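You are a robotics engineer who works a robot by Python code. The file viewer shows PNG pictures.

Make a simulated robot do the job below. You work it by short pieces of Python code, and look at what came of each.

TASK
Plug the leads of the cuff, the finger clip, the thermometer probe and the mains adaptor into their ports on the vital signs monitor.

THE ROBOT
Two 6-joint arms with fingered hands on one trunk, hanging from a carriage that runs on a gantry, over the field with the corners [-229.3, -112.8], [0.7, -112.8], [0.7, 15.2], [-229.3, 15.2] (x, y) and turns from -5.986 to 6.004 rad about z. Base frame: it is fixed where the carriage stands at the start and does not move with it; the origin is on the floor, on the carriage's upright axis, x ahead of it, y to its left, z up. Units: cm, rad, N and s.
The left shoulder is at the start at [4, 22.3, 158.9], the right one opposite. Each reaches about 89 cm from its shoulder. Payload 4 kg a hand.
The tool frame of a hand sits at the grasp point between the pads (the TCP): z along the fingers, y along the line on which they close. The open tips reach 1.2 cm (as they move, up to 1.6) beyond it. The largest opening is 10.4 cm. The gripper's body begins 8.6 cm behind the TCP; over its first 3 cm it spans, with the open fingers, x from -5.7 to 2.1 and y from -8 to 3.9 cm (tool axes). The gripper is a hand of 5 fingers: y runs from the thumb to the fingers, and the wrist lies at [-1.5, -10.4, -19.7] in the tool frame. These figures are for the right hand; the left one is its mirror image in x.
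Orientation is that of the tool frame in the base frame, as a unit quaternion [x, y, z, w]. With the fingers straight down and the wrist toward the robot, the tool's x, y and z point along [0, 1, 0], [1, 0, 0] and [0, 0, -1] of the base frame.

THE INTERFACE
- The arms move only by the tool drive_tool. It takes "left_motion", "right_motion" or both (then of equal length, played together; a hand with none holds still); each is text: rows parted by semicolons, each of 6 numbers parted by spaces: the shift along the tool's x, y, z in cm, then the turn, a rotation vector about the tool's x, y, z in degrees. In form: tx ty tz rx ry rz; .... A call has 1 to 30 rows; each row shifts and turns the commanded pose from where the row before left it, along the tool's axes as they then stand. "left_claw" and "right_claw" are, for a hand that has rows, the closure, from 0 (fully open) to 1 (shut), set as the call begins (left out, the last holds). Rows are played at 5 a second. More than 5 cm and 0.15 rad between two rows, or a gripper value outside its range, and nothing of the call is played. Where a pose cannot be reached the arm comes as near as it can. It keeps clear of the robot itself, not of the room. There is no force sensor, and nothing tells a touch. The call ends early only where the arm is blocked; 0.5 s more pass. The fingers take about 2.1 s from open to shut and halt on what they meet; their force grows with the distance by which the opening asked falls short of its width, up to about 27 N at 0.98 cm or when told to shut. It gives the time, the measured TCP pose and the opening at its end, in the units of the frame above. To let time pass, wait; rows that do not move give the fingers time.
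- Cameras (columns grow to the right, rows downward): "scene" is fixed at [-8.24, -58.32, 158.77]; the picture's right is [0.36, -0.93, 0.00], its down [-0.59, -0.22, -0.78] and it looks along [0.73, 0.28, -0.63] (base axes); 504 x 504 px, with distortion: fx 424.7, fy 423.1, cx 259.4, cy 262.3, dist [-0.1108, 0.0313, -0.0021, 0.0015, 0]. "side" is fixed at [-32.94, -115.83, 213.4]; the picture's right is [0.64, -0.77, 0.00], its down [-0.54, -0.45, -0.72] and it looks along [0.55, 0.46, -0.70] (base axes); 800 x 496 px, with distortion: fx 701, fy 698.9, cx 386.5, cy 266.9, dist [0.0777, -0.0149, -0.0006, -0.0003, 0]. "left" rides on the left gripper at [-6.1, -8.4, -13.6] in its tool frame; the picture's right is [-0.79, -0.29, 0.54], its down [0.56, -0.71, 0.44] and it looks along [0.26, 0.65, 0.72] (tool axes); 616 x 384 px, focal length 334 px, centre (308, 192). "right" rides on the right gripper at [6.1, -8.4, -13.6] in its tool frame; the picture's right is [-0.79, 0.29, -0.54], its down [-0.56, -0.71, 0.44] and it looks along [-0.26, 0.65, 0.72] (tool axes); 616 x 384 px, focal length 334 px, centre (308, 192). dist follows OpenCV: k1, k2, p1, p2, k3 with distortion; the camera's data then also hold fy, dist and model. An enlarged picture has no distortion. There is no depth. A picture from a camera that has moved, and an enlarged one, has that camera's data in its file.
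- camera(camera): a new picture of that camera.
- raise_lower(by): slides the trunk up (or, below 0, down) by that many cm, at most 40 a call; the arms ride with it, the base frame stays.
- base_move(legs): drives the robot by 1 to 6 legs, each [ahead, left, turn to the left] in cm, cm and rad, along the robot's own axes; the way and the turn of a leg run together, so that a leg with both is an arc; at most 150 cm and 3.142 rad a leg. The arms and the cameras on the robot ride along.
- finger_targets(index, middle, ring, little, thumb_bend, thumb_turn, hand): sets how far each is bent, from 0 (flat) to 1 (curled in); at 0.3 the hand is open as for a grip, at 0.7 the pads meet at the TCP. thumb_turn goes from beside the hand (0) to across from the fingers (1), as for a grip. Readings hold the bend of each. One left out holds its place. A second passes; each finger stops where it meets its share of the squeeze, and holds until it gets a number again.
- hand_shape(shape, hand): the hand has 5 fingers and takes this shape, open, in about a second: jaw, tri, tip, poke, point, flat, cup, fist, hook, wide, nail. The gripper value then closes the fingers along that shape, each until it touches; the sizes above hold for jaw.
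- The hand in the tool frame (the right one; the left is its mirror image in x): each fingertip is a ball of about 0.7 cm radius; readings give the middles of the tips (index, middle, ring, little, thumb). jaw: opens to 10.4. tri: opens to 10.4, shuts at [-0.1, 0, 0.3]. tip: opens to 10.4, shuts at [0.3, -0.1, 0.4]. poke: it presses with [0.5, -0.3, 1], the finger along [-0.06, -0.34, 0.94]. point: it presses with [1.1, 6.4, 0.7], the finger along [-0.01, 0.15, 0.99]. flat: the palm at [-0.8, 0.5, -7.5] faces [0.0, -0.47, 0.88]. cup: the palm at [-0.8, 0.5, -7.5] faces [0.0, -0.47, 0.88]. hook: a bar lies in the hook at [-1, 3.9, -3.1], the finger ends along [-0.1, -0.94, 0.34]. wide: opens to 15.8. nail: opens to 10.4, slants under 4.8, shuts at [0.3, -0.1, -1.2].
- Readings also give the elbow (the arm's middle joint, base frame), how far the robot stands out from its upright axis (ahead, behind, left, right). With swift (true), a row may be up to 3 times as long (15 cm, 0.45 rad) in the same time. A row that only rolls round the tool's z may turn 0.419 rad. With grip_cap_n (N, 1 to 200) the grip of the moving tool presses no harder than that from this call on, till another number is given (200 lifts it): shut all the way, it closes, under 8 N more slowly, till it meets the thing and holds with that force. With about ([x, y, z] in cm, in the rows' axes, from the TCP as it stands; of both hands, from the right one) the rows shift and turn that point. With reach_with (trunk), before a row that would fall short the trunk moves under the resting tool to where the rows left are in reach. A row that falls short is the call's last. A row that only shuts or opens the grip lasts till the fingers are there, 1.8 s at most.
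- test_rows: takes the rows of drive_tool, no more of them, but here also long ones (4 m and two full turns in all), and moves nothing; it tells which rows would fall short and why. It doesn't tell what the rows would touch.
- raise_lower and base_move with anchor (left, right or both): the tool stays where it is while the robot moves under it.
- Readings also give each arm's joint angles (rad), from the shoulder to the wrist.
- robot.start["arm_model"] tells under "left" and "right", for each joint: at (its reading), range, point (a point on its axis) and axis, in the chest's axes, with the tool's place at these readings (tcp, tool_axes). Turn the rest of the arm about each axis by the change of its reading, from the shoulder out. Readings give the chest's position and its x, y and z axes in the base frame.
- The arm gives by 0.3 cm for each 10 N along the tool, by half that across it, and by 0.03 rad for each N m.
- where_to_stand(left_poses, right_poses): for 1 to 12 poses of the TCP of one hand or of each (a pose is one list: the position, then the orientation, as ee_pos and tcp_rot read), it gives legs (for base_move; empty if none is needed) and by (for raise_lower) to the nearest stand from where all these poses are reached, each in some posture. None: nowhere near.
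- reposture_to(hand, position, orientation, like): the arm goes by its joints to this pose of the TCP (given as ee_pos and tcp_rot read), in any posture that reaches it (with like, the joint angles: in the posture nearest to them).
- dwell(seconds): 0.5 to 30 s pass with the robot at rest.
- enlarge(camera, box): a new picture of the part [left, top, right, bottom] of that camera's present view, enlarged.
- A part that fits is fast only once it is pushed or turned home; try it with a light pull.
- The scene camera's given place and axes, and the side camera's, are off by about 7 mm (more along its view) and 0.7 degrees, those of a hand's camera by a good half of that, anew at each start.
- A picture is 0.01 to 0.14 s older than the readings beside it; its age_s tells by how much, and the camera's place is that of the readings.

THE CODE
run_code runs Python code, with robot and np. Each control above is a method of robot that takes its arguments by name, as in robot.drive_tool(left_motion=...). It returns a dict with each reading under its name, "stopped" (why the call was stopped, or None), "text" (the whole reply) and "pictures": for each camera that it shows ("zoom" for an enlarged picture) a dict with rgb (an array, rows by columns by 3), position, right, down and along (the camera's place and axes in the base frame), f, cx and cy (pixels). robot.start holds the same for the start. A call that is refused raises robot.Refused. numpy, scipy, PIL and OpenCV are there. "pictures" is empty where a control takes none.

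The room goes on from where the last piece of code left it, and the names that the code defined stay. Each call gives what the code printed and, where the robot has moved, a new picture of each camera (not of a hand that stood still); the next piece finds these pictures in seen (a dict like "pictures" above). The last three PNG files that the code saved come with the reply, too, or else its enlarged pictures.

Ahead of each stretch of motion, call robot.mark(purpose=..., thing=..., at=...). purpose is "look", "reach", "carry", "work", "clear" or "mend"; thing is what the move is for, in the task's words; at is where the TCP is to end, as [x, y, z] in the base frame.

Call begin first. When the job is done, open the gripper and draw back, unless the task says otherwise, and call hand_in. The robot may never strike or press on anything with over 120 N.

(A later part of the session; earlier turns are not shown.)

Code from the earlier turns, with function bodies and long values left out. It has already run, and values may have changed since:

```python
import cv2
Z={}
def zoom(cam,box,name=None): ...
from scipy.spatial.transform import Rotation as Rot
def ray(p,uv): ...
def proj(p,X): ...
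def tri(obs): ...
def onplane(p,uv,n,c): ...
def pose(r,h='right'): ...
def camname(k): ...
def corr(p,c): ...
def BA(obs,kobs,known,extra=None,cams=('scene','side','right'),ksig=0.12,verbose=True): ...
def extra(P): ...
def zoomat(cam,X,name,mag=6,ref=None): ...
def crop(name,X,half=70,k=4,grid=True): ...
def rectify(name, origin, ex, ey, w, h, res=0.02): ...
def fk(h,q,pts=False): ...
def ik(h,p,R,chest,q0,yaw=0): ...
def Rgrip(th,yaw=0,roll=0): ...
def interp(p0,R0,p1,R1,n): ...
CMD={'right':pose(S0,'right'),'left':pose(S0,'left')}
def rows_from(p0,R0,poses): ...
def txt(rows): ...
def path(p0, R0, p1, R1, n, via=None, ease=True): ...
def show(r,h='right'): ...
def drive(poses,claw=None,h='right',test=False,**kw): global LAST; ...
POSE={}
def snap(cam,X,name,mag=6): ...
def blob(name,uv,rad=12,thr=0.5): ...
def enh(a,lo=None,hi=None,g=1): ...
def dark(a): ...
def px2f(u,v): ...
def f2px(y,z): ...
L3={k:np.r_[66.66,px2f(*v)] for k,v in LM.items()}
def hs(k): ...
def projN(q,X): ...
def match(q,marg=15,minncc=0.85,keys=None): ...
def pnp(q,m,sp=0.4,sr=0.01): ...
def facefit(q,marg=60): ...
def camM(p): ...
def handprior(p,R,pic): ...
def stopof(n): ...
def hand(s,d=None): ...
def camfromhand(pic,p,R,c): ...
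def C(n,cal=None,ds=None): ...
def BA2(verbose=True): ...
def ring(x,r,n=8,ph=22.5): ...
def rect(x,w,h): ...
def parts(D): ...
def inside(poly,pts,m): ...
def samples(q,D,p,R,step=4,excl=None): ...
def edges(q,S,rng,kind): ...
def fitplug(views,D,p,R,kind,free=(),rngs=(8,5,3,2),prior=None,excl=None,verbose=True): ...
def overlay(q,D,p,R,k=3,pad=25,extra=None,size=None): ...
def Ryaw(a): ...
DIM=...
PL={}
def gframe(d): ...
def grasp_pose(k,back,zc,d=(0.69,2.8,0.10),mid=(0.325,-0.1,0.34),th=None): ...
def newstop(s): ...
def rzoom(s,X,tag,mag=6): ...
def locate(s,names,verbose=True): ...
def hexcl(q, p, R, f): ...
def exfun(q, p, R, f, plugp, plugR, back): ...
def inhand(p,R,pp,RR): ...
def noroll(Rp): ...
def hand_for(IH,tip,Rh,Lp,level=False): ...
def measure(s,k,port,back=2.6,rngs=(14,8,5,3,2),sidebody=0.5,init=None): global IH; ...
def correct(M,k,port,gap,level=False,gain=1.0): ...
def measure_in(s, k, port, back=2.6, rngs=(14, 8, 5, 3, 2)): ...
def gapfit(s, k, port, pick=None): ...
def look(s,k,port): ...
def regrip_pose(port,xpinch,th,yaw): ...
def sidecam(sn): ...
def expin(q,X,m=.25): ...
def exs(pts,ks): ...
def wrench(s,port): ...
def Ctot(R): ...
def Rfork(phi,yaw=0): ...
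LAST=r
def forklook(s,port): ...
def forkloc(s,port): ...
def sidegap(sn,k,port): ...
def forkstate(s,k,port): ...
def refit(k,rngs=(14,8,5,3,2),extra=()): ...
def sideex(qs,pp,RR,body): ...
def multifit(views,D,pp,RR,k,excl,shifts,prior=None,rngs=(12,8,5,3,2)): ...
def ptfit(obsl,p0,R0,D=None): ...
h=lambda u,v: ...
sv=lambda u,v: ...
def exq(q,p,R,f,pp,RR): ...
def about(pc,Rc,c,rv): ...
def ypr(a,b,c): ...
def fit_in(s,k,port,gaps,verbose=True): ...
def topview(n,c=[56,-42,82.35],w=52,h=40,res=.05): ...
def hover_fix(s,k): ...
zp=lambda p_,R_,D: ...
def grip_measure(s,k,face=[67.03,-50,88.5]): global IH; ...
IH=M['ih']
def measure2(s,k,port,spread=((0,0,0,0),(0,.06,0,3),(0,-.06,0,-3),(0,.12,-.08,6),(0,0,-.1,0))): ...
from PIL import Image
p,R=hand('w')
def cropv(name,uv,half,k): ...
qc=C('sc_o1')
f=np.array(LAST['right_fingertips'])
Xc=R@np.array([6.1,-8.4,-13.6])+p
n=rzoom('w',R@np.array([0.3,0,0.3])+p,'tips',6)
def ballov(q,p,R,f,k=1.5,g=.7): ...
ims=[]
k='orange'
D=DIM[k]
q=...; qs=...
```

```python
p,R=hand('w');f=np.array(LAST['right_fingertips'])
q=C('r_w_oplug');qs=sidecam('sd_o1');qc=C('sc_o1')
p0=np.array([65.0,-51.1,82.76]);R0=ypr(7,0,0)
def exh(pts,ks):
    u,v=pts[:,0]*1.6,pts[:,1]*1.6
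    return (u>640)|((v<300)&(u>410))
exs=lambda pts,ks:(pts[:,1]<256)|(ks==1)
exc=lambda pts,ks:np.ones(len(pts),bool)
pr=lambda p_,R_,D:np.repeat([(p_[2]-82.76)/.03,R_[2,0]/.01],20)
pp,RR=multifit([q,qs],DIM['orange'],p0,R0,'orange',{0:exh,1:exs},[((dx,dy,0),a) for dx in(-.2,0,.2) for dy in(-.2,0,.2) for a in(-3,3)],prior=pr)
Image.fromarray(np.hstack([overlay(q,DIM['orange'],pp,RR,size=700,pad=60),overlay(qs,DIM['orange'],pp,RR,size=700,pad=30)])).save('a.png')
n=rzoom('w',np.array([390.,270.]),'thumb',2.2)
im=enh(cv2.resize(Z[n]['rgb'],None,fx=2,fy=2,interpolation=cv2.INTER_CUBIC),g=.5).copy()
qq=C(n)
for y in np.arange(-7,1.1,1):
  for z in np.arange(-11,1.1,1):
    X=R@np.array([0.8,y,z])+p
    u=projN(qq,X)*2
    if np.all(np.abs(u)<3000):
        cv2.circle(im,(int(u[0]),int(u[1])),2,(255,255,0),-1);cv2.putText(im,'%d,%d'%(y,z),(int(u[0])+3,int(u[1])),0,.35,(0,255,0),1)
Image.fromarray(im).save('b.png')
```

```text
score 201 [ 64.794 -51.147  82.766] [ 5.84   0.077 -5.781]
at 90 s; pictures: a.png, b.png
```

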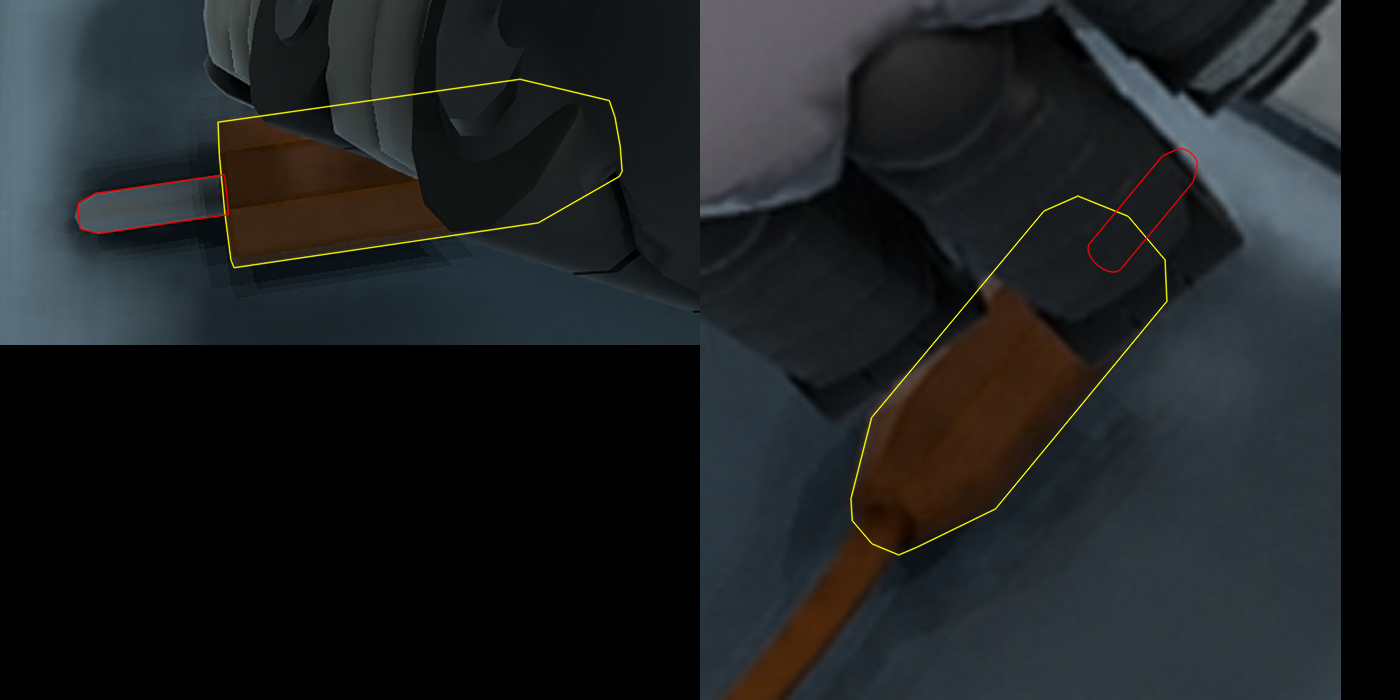

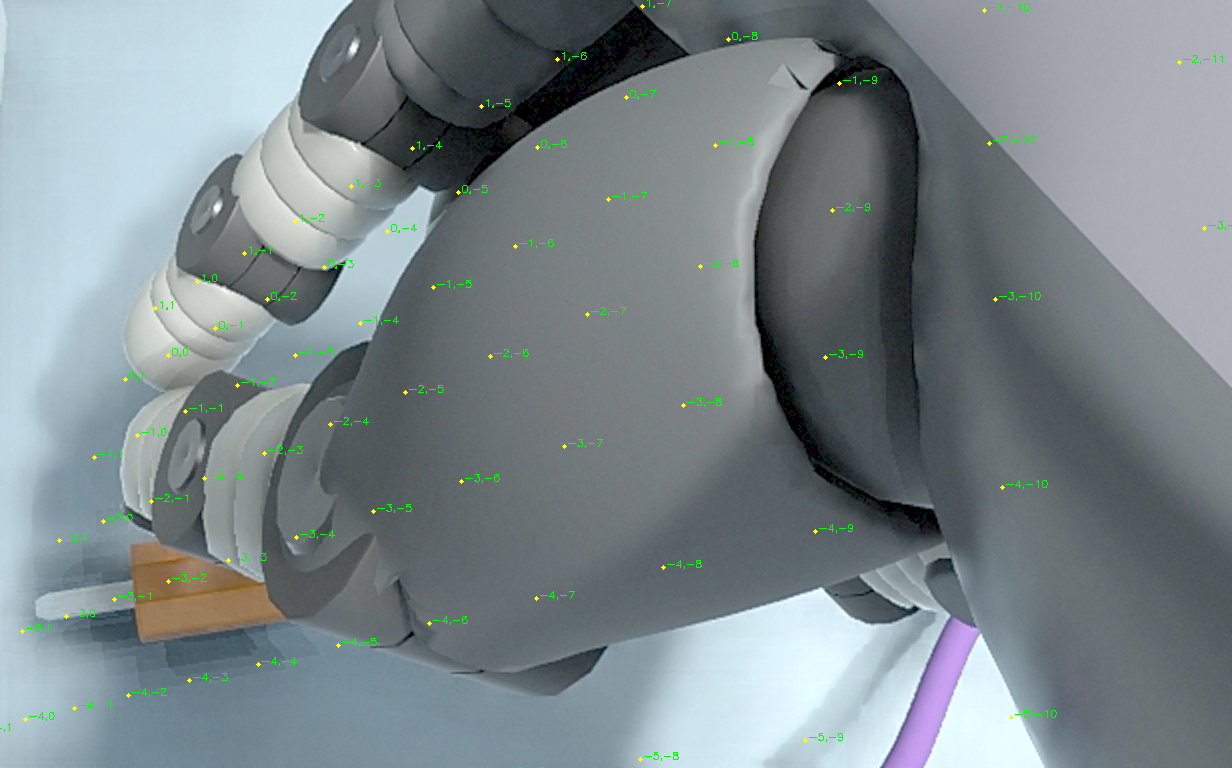

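```python
PL['orange']=(pp.copy(),ypr(5.84,0,0))
OFFP=np.array([-0.03,0.06,0.06]);OFFR=Rot.from_rotvec(np.radians([0,-0.3,0.1])).as_matrix()
def tocmd(p,R): return p-OFFP,OFFR.T@R
GD=(0.62,2.22,0.08);GM=(0.29,-0.18,0.30)
pg,Rg=tocmd(*grasp_pose('orange',1.75,82.88,d=GD,mid=GM,th=36))
print(pg,Rg, 'camera',Rg@np.array([6.1,-8.4,-13.6])+pg)
p0,R0=CMD['right']
P=path(p0,R0,pg+[0,0,1.0],Rg,5,via=[pg+[0,0,3.0]],ease=False)+[(pg+[0,0,0.55],Rg),(pg+[0,0,0.2],Rg),(pg,Rg)]
drive(P,test=True)
robot.mark(purpose='mend',thing='thermometer probe plug that fell to the table',at=[float(v) for v in pg])
r=drive(P,claw=0.81,grip_cap_n=8)
ph,Rh,pq,Rq=hover_fix('x','orange')
print(LAST['chest axes'])
```

```text
[ 62.651 -51.515  82.873] [[ 0.8   -0.14   0.584]
 [-0.19  -0.981  0.024]
 [ 0.569 -0.13  -0.812]] camera [ 60.771 -44.76   98.479]
max step 0.810987121327427 0.03962548110216192
every row is in reach
right fingertips at the last pose, as now bent (base frame): [[63.2, -52.1, 82.7], [59.0, -51.1, 86.2], [57.3, -50.5, 86.0], [55.6, -50.0, 85.7], [62.8, -50.8, 82.7]]
t 91.8 stopped None pos [ 62.57 -51.69  82.98] err [-0.081 -0.175  0.107] roterr [0.02 0.03 0.03] w 1.92
  index [0.72 1.44 0.41] thumb [-0.03 -1.81  0.31] world [ 63.184 -53.23   82.869] [ 62.98  -49.9    82.948] chest [0.01, -0.1, 133.81] q [0.497, 0.25, 0.0, 0.808, -0.473, -0.878, 2.115]
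stop x n {'r_x_face': 3} rms 0.06 ds [0.053 0.046 0.065] [-0.003  0.002 -0.001] 
  true-cmd [ 0.007 -0.097  0.204] [-0.013  0.074  0.078]
orange n 236 med 0.31 p [ 64.745 -51.149  82.766] ypr [  7.64   0.   -32.68] sd [0.002 0.002 0.001] [0.67 0.09 0.05] {}
plug seen off by [-0.05  -0.002 -0.   ] index [ 63.273 -53.151  82.965] thumb [ 63.067 -49.822  83.043]
[[1.0, -0.0001, 0.0001], [0.0001, 1.0, -0.0004], [-0.0001, 0.0004, 1.0]]
at 92 s; pictures: scene, right, side, a.png
```

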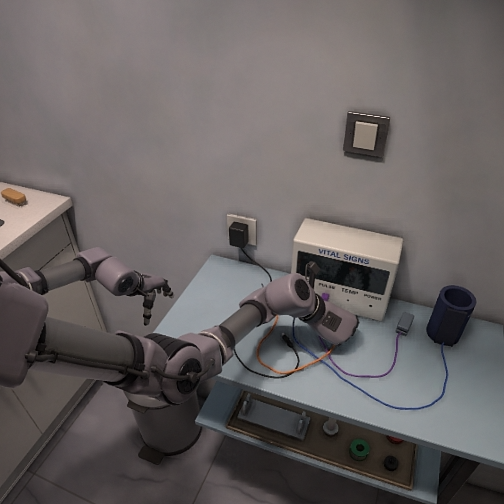

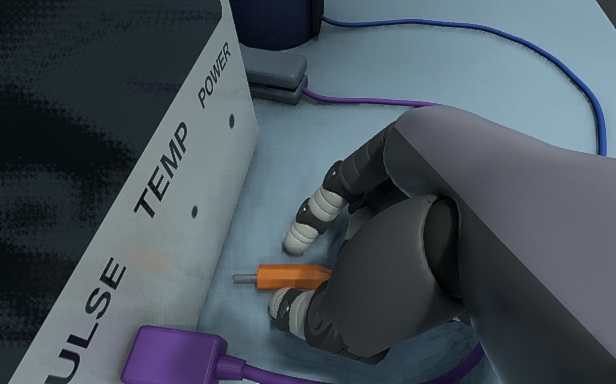

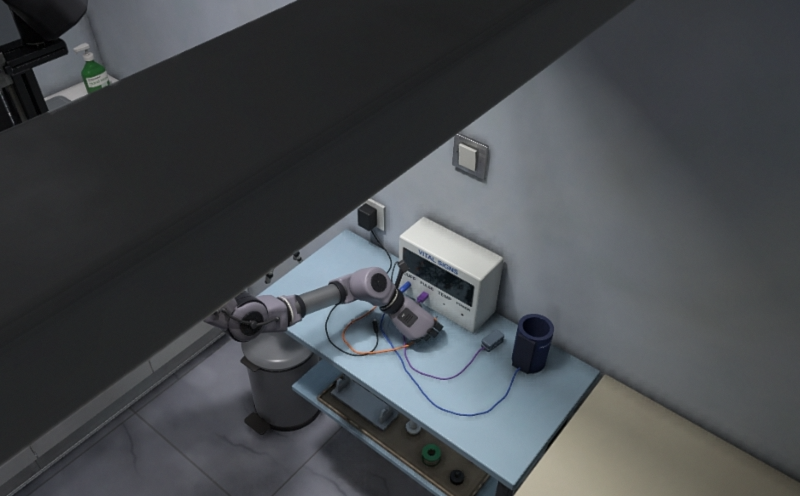

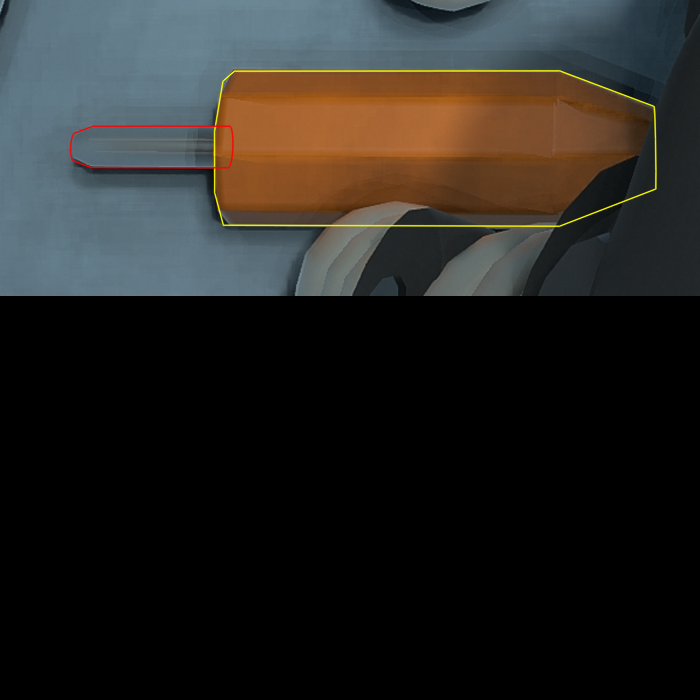

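```python
PL['orange']=(np.array([64.76,-51.148,82.766]),ypr(6.8,0,0))
r=drive([CMD['right']]*3,claw=1.0,grip_cap_n=7)
ph,Rh,pq,Rq=grip_measure('y','orange',face=[67.03,-53,88.5])
print(Rh@np.array(LAST['right_fingertips'])[0]+ph,Rh@np.array(LAST['right_fingertips'])[4]+ph)
```

```text
t 92.9 stopped None pos [ 62.78 -51.53  83.06] err [ 0.129 -0.015  0.187] roterr [ 0.22 -0.24  0.08] w 1.02
  index [0.56 0.99 0.26] thumb [-0.04 -1.22  0.39] world [ 63.242 -52.601  83.037] [ 63.146 -50.314  82.886] chest [0.04, -0.05, 133.79] q [0.497, 0.25, 0.0, 0.812, -0.464, -0.878, 2.112]
stop y n {'r_y_face': 6} rms 0.26 ds [0.043 0.028 0.025] [ 0.028 -0.079  0.084] 
  true-cmd [0.17  0.057 0.195] [ 0.325 -0.248  0.158]
score 226 [ 64.808 -51.28   82.779] [  6.599  -0.128 -37.569]
index in plug [-1.656 -1.065  0.267] thumb [-1.492  1.218  0.12 ] tilt [1.0, 0.0002, 0.0003]
[ 63.284 -52.528  83.042] [ 63.185 -50.242  82.895]
at 93 s; pictures: scene, right, side, a.png
```

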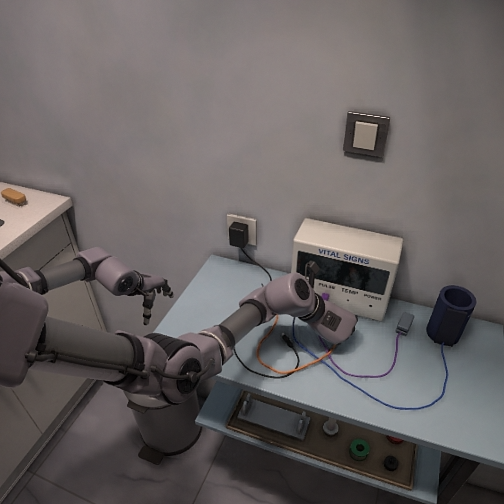

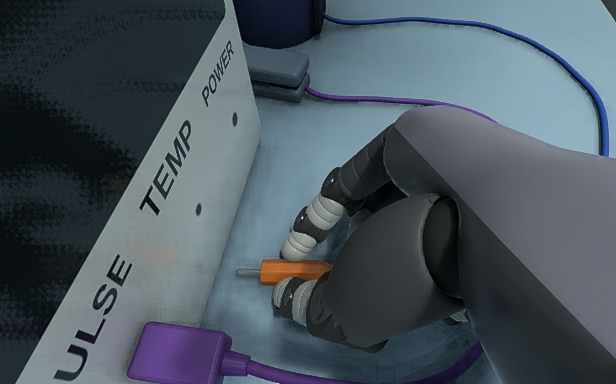

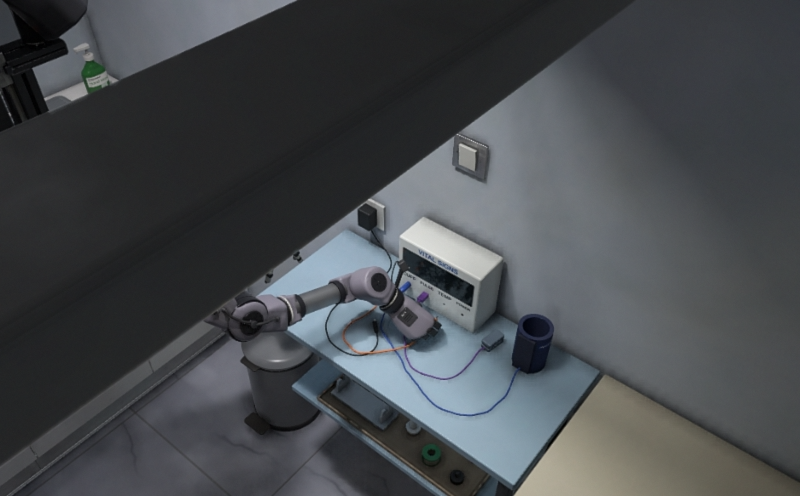

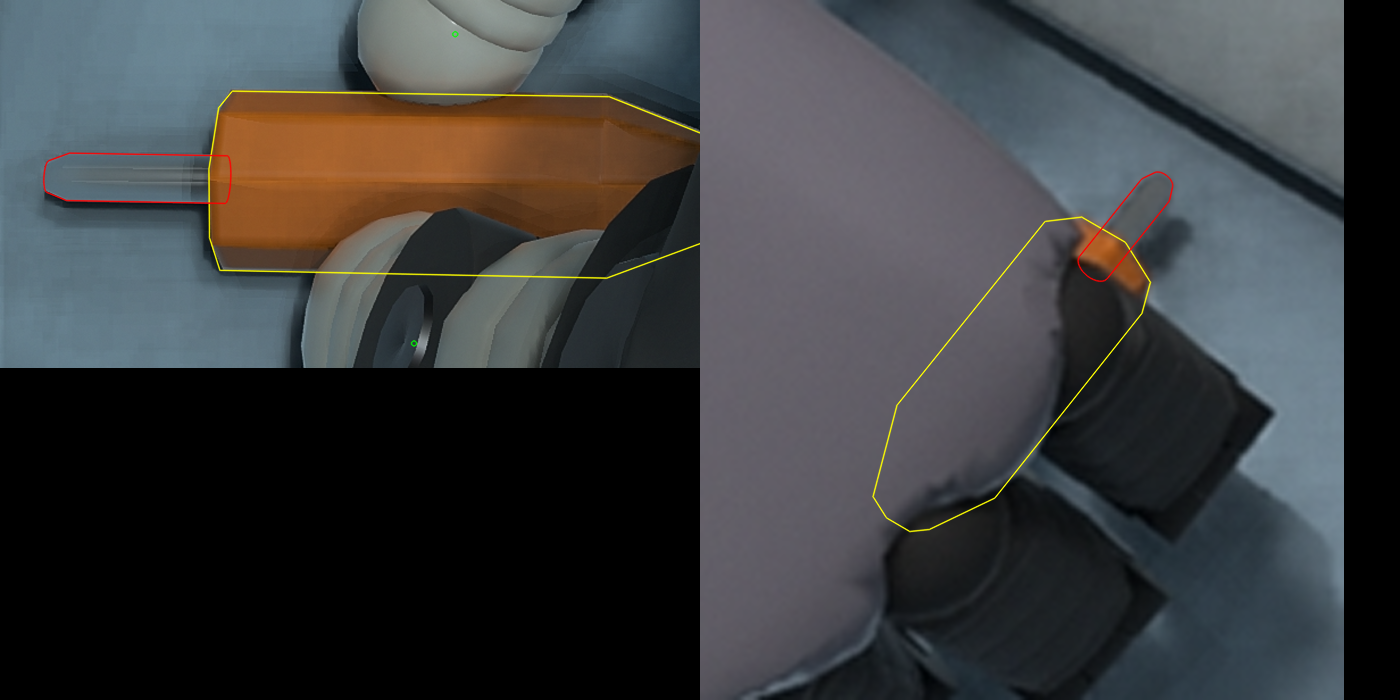

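```python
IH=(IH[0],IH[1]@Rot.from_euler('x',45,degrees=True).as_matrix())
X=L3['TEMP'];Lp=DIM['orange']['Lp']
pt,Rt=tocmd(*hand_for(IH,X-[0.3,0,0],Rh,Lp))
print(pt,Rt,'camera',Rt@np.array([6.1,-8.4,-13.6])+pt)
p0,R0=CMD['right']
P=path(p0,R0,pt,Rt,7,via=[p0+[0,0,2.5],pt+[-0.7,0,-0.4]])
robot.mark(purpose='carry',thing='thermometer probe plug',at=[float(v) for v in pt])
r=drive(P,grip_cap_n=7)
M=measure2('z','orange','TEMP')
```

```text
[ 63.427 -52.057  87.287] [[ 0.774 -0.252  0.581]
 [-0.283 -0.958 -0.038]
 [ 0.566 -0.135 -0.813]] camera [ 62.368 -45.214 102.932]
t 94.6 stopped None pos [ 63.36 -52.07  87.28] err [-0.067 -0.013 -0.007] roterr [0.12 0.04 0.16] w 0.96
  index [0.6  1.15 0.44] thumb [-0.04 -1.22  0.39] world [ 63.794 -53.357  87.104] [ 63.859 -50.903  87.107] chest [0.01, -0.06, 133.79] q [0.543, 0.248, 0.0, 0.885, -0.471, -1.054, 2.143]
stop z n {'r_z_face': 8, 'r_z_plug': 1, 'r_z_port': 4} rms 0.22 ds [0.019 0.048 0.156] [ 0.183 -0.503  0.079] 
  true-cmd [ 0.033 -0.021  0.126] [ 0.279 -0.506  0.275]
score 209 [ 65.478 -52.216  87.007] [ 2.365 -2.937 -8.034]
tip-port [-0.216 -0.113  0.022] axis [0.998 0.041 0.051] in-hand change [ 0.022 -0.094 -0.119] 
index in plug [-1.611 -1.081  0.312] thumb [-1.449  1.369  0.314] tilt [1.0, 0.0, 0.0]
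at 95 s; pictures: scene, right, side, a.png
```

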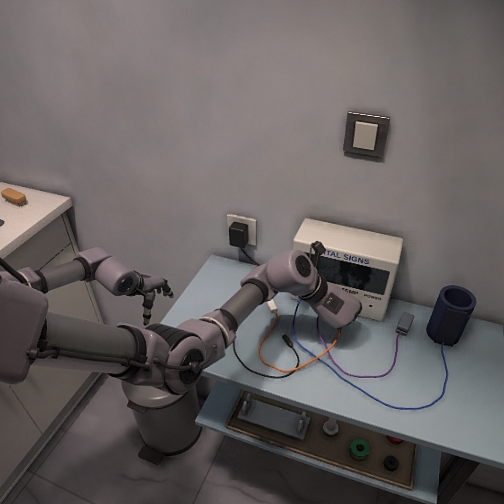

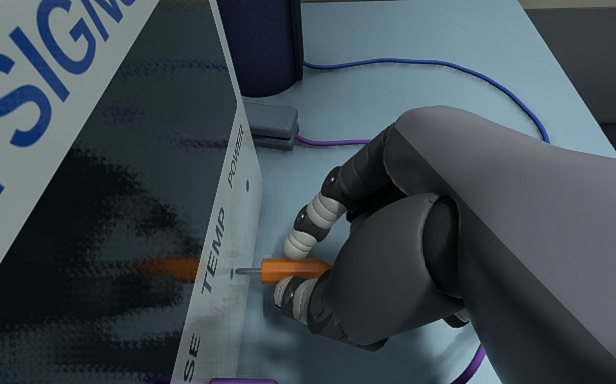

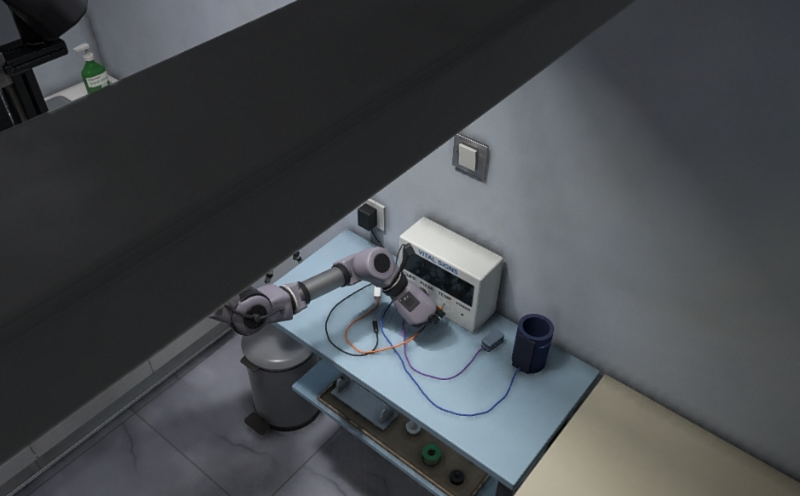

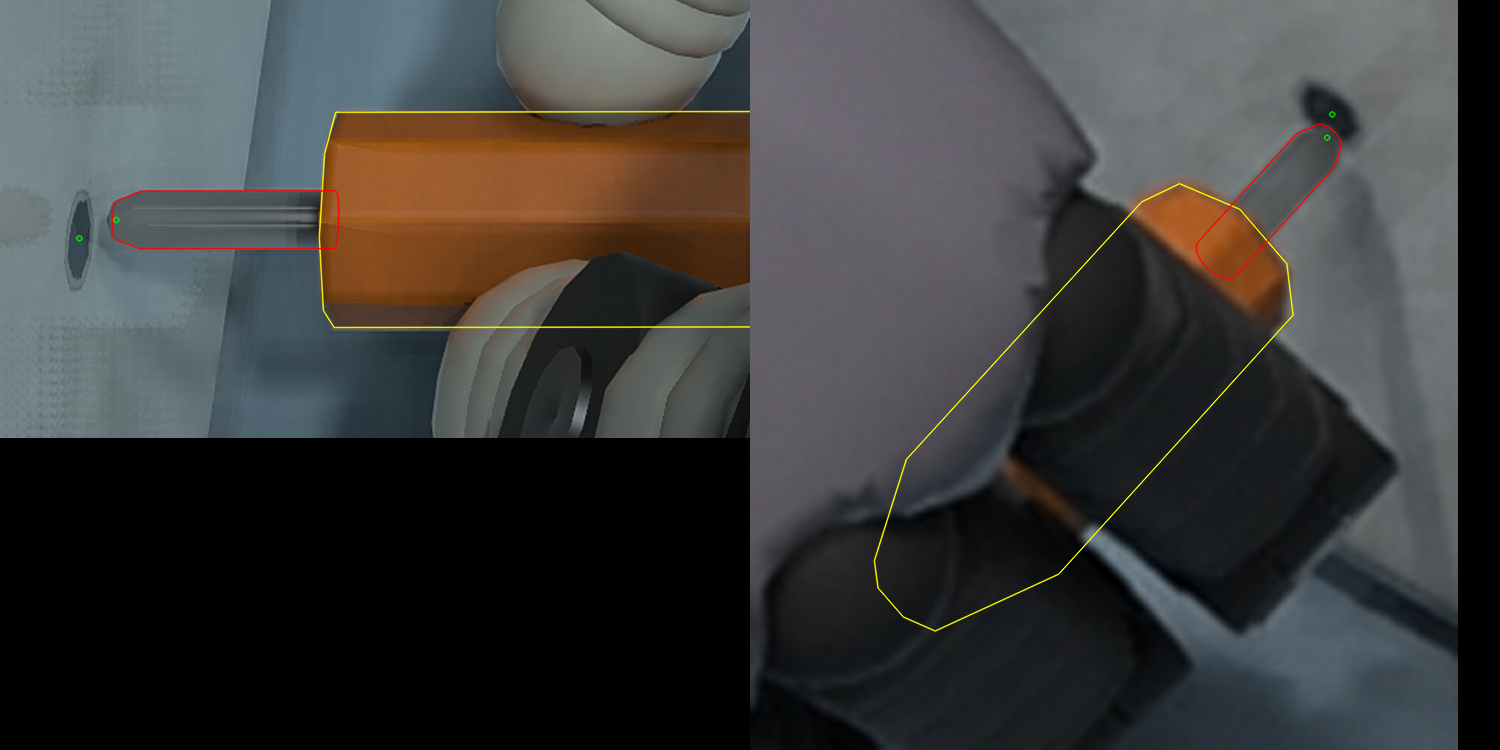

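```python
IH=M['ih']
p1,R1=correct(M,'orange','TEMP',0.15,gain=0.7)
print(p1-CMD['right'][0])
P=[(p1-[0.03,0,0],R1),(p1+[0.03,0,0],R1),(p1+[0.2,0,0],R1),(p1+[0.4,0,0],R1),(p1+[0.6,0,0],R1)]
robot.mark(purpose='work',thing='thermometer probe plug into TEMP',at=[float(v) for v in P[-1][0]])
r=drive(P,grip_cap_n=7)
BASE=[np.array([0.0,0.02,0.1]),np.radians([0.15,-0.43,0.17])]
M2=measure2('aa','orange','TEMP')
wrench('aa','TEMP')
```

```text
[0.084 0.209 0.098]
t 96.0 stopped None pos [ 63.97 -51.76  87.44] err [-0.141  0.088  0.055] roterr [-0.19  0.03 -0.05] w 0.96
  index [0.6  1.15 0.44] thumb [-0.04 -1.22  0.39] world [ 64.355 -53.061  87.256] [ 64.5   -50.61   87.242] chest [0.0, -0.06, 133.79] q [0.599, 0.229, 0.0, 0.806, -0.508, -1.084, 2.161]
stop aa n {'r_aa_face': 8, 'r_aa_plug': 2, 'r_aa_port': 3} rms 0.2 ds [-0.016 -0.071  0.007] [ 0.021 -0.047  0.061] 
  true-cmd [-0.167  0.009  0.073] [-0.175  0.035  0.016]
score 184 [ 65.892 -52.038  87.049] [ -0.346  -1.038 -10.412]
tip-port [0.201 0.003 0.019] axis [ 1.    -0.006  0.018] in-hand change [-0.043  0.01   0.085] 
index in plug [-1.55  -1.111  0.253] thumb [-1.423  1.341  0.237] tilt [1.0, -0.0001, -0.0001]
  force on plug [7.1 0.7 1.4] moment at mouth Ncm [ 19. -18.   5.]
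at 96 s; pictures: scene, right, side, a.png
```

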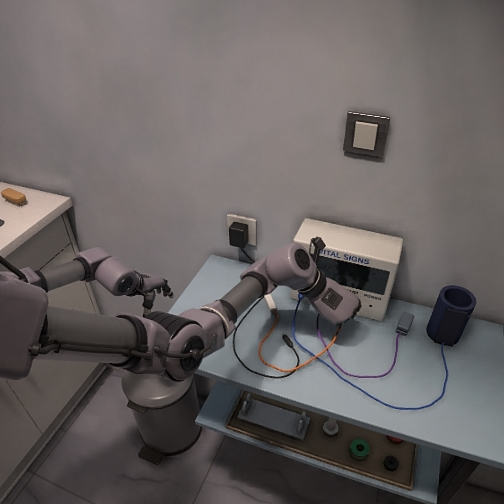

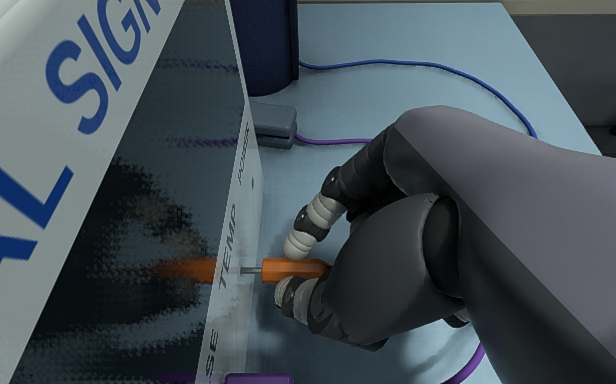

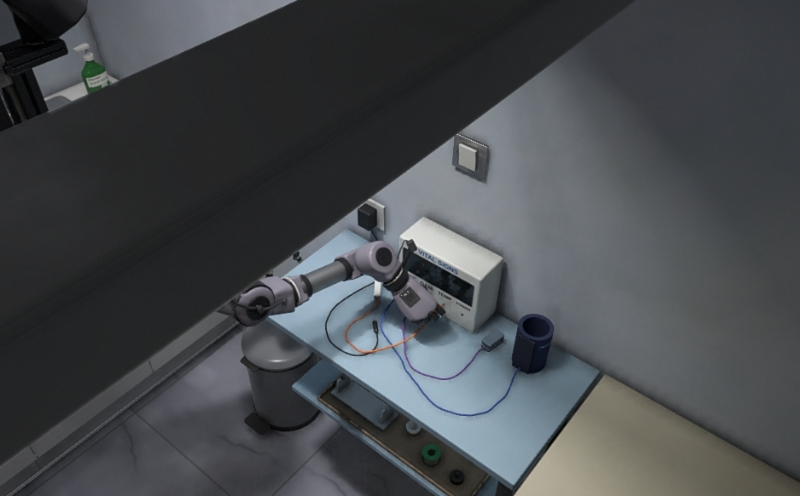

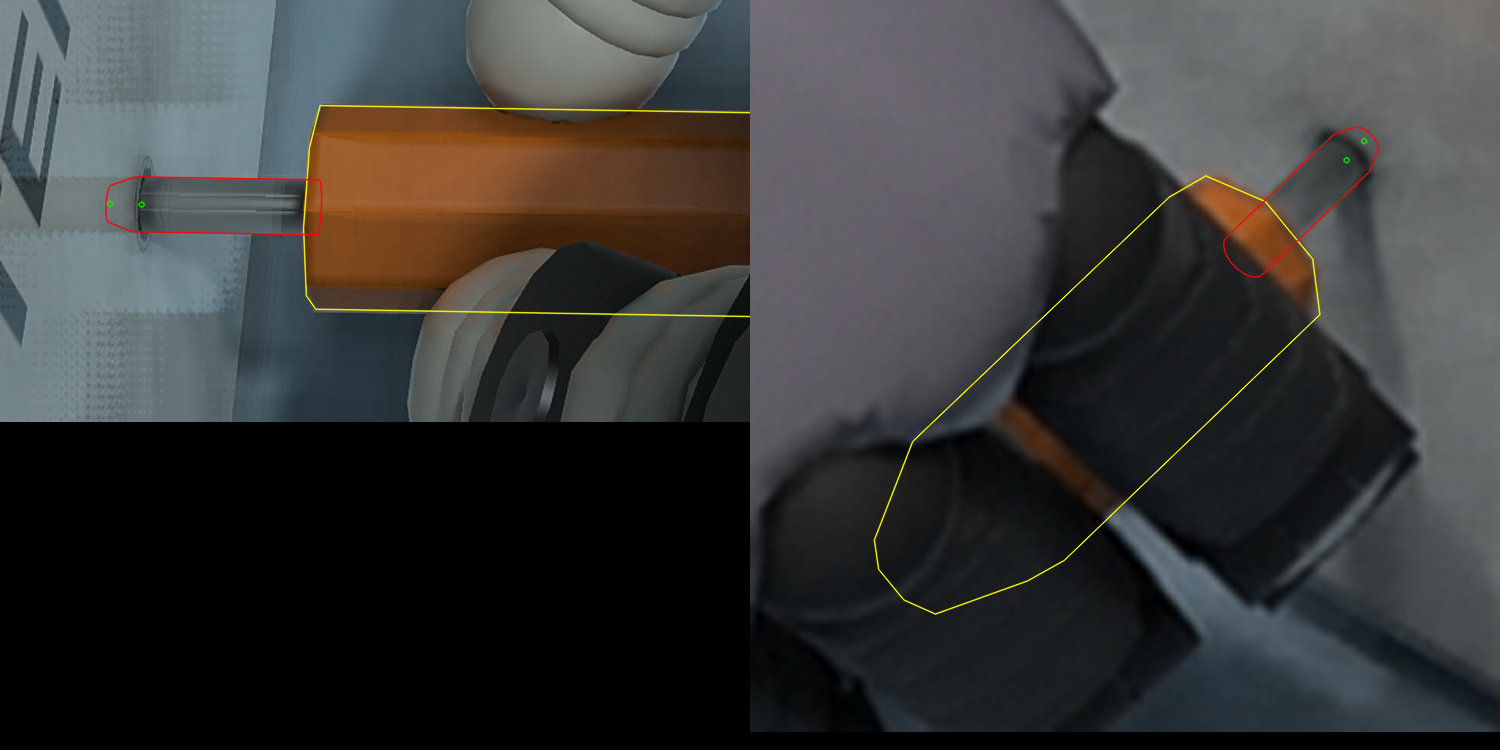

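```python
IH=M2['ih']
p0,R0=CMD['right']
P=[(p0+[d,0.0,0],R0) for d in (0.17,0.34,0.5)]
r=drive(P,grip_cap_n=9)
M3=measure2('ab','orange','TEMP')
wrench('ab','TEMP');print(gapfit('ab','orange','TEMP'))
```

```text
t 97.1 stopped None pos [ 64.27 -51.91  87.27] err [-0.341 -0.062 -0.115] roterr [-0.14  0.14 -0.16] w 0.87
  index [0.6  1.15 0.44] thumb [-0.05 -1.02  0.21] world [ 64.653 -53.212  87.084] [ 64.638 -50.938  87.193] chest [-0.14, -0.04, 133.75] q [0.621, 0.227, 0.0, 0.768, -0.517, -1.07, 2.168]
stop ab n {'r_ab_face': 8, 'r_ab_plug': 2, 'r_ab_port': 3} rms 0.2 ds [0.03  0.024 0.089] [-0.018 -0.048  0.11 ] 
  true-cmd [-0.32  -0.038 -0.023] [-0.152  0.151 -0.071]
score 110 [ 66.308 -51.999  87.191] [  1.976  -5.313 -14.266]
tip-port [0.611 0.095 0.261] axis [0.995 0.034 0.093] in-hand change [0.07  0.089 0.243] 
index in plug [-1.666 -1.131  0.139] thumb [-1.596  1.142  0.241] tilt [1.0, -0.0001, -0.0006]
  force on plug [13.9  3.4  5. ] moment at mouth Ncm [ 17. -13.   3.]
-0.9800000000000011
at 97 s; pictures: scene, right, side, a.png
```

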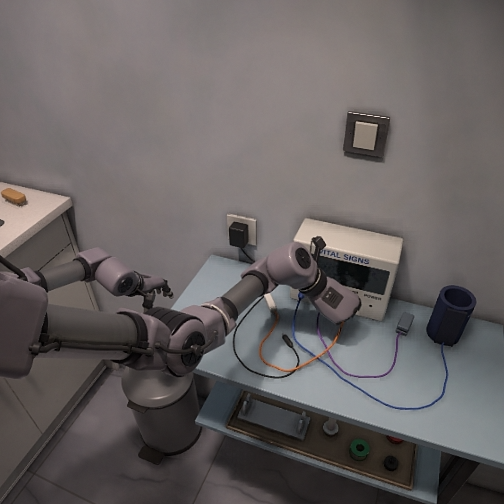

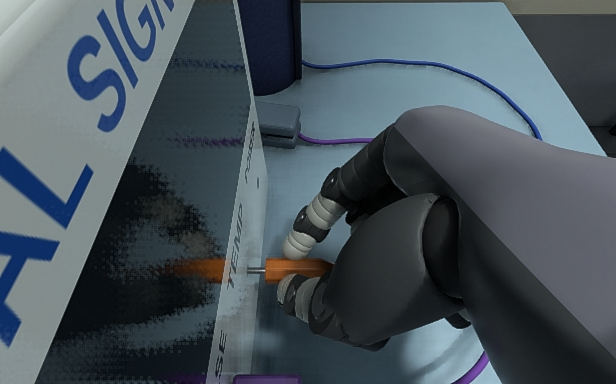

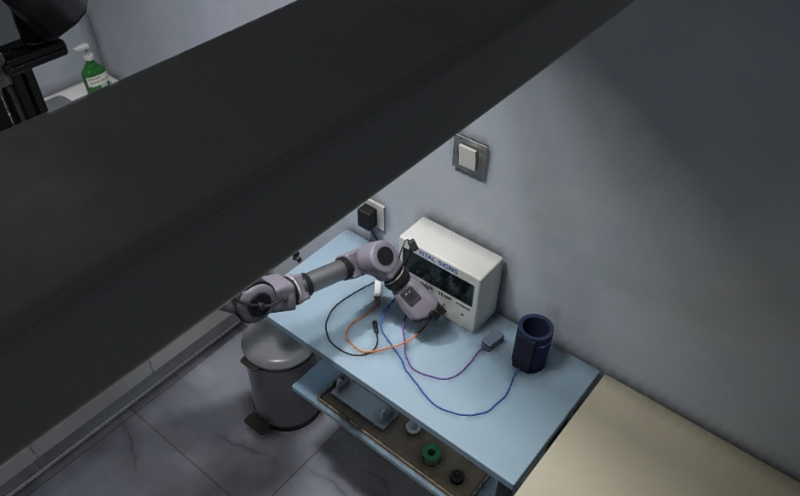

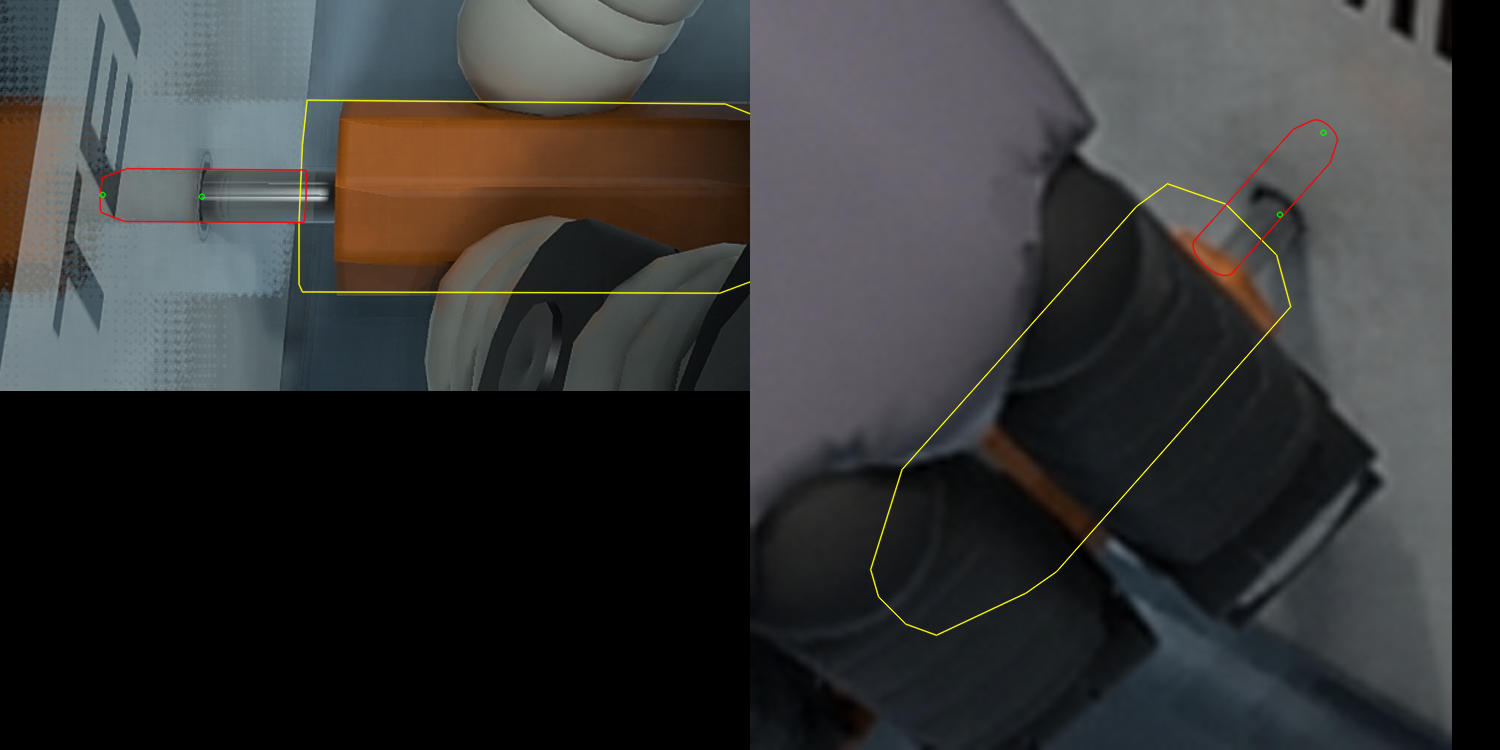

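```python
p1,R1=fit_in('ab','orange','TEMP',[0.98])
print(sidegap('sd_ab','orange','TEMP'))
p,R=hand('ab');f=np.array(LAST['right_fingertips'])
Image.fromarray(ballov(C('r_ab_plug6'),p,R,f,2)).save('b.png')
```

```text
score 156 shoulder-port [-0.94  -0.024 -0.052] ypr [  1.2  -3.3 -12.7]
  score 156 shoulder-port [-0.939 -0.024 -0.053] ypr [  1.2  -3.4 -12.6]
  score 137 shoulder-port [-0.943 -0.026 -0.046] ypr [ 1.3 -2.9 14. ]
  index [-1.421 -1.115  0.013] thumb [-1.385  1.08   0.616]
-0.9950000000000012
at 97 s; pictures: a.png, b.png
```

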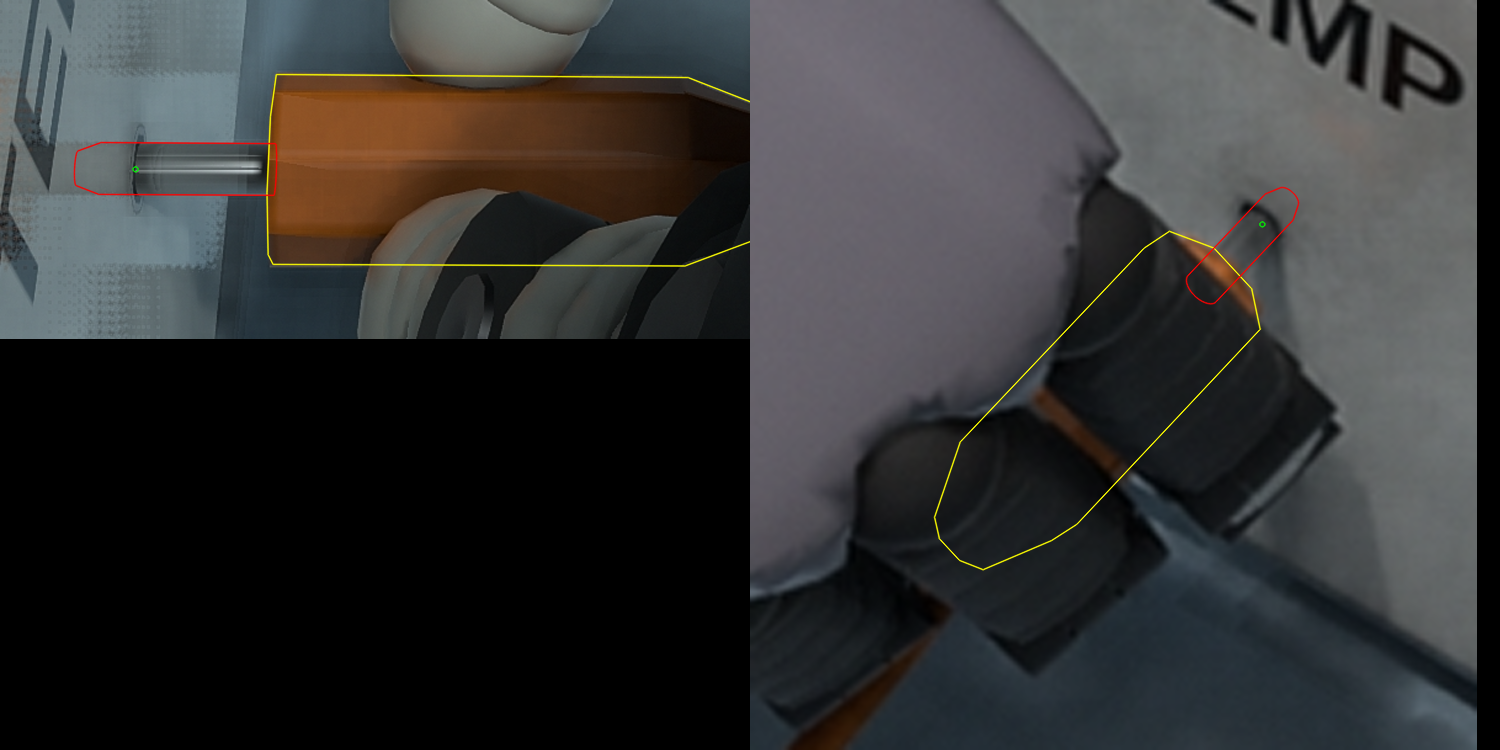

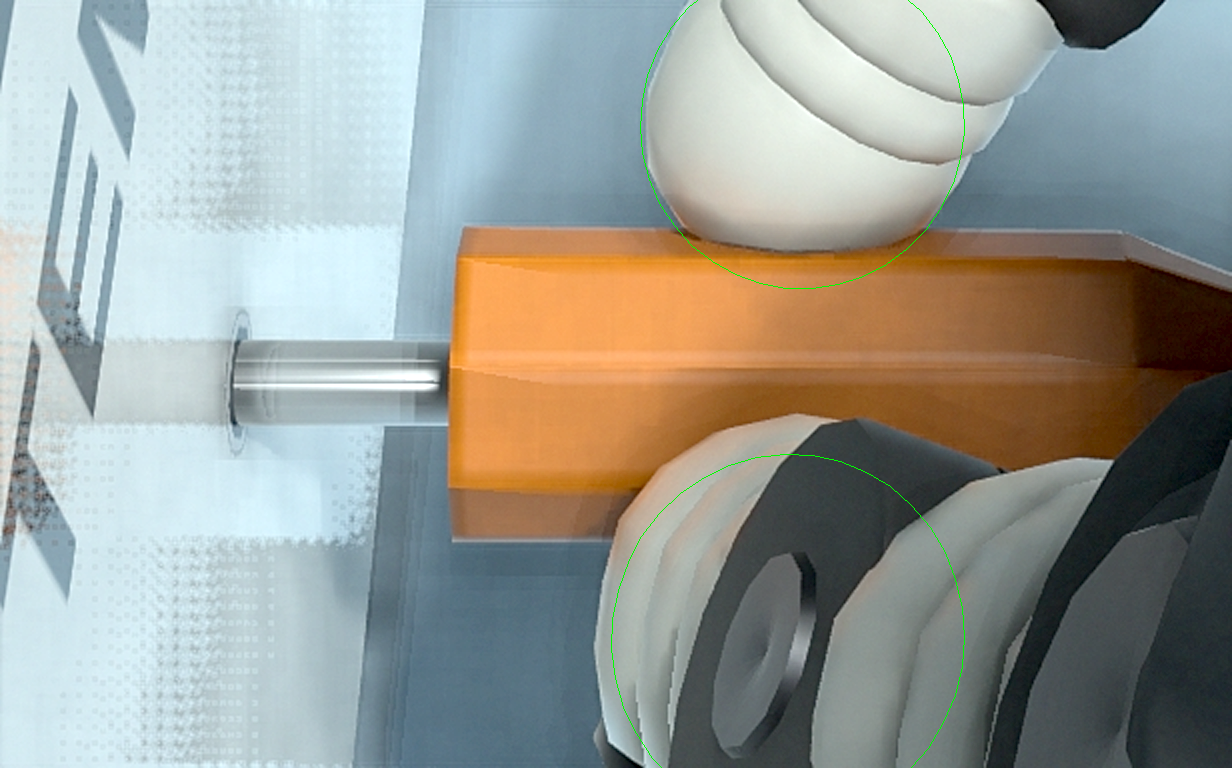

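```python
p0,R0=CMD['right'];pin=p0+R0@np.array([0.28,0,0.33])
P=[]
for s in (0.15,0.45,0.75,1.0):
    pa,Ra=about(p0,R0,pin,[0,0,-1.8*s]);P.append((pa+s*np.array([0.8,0.13,0.12]),Ra))
r=drive(P,grip_cap_n=17);print(r['chest axes'][0])
pa,Ra=about(p0,R0,pin,[0,0,-0.6])
r=drive([(pa+[0.4,0.06,0.08],Ra)],grip_cap_n=9);print(r['chest axes'][0])
look('ac','orange','TEMP');wrench('ac','TEMP')
g=-gapfit('ac','orange','TEMP')
p1,R1=fit_in('ac','orange','TEMP',[g]);print(sidegap('sd_ac','orange','TEMP'))
p,R=hand('ac');f=np.array(LAST['right_fingertips'])
Image.fromarray(ballov(C('r_ac_plug6'),p,R,f,2)).save('b.png')
```

```text
t 98.4 stopped None pos [ 64.85 -51.81  87.46] err [-0.565 -0.105 -0.045] roterr [-0.35  0.7  -0.11] w 0.83
  index [0.63 1.02 0.41] thumb [-0.2  -0.78  0.2 ] world [ 65.239 -53.009  87.332] [ 65.048 -51.026  87.276] chest [-0.1, 0.1, 133.83] q [0.67, 0.216, 0.0, 0.689, -0.548, -1.07, 2.21]
[1.0, -0.0003, -0.0014]
t 99.1 stopped None pos [ 64.62 -51.78  87.44] err [-0.392  0.004 -0.025] roterr [-0.1   0.02 -0.15] w 0.76
  index [0.64 0.88 0.43] thumb [-0.06 -0.95  0.17] world [ 65.095 -52.842  87.317] [ 64.948 -50.872  87.383] chest [-0.05, 0.0, 133.89] q [0.644, 0.223, 0.0, 0.737, -0.524, -1.068, 2.182]
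[1.0, 0.0003, -0.0005]
stop ac n {'r_ac_face': 5, 'r_ac_plug': 1, 'r_ac_port': 2} rms 0.21 ds [ 0.068 -0.001  0.075] [ 0.009 -0.041  0.059] 
  true-cmd [-0.244 -0.024  0.064] [-0.058  0.008 -0.051]
gap -0.5650000000000008 index [-1.781 -0.82   0.352] thumb [-1.932  1.149  0.419] tilt [1.0, 0.0003, -0.0005]
  force on plug [10.4  2.7  1.9] moment at mouth Ncm [ 11. -14.   4.]
  score 125 shoulder-port [-0.542  0.012 -0.032] ypr [-0.7 -3.2  4.7]
  score 125 shoulder-port [-0.542  0.012 -0.033] ypr [-0.7 -3.2  4.6]
  score 123 shoulder-port [-0.567  0.022 -0.008] ypr [-1.6 -0.9  6.5]
  index [-1.206 -0.807  0.518] thumb [-1.376  1.16   0.435]
-0.5350000000000008
at 99 s; pictures: scene, right, side, a.png, b.png
```

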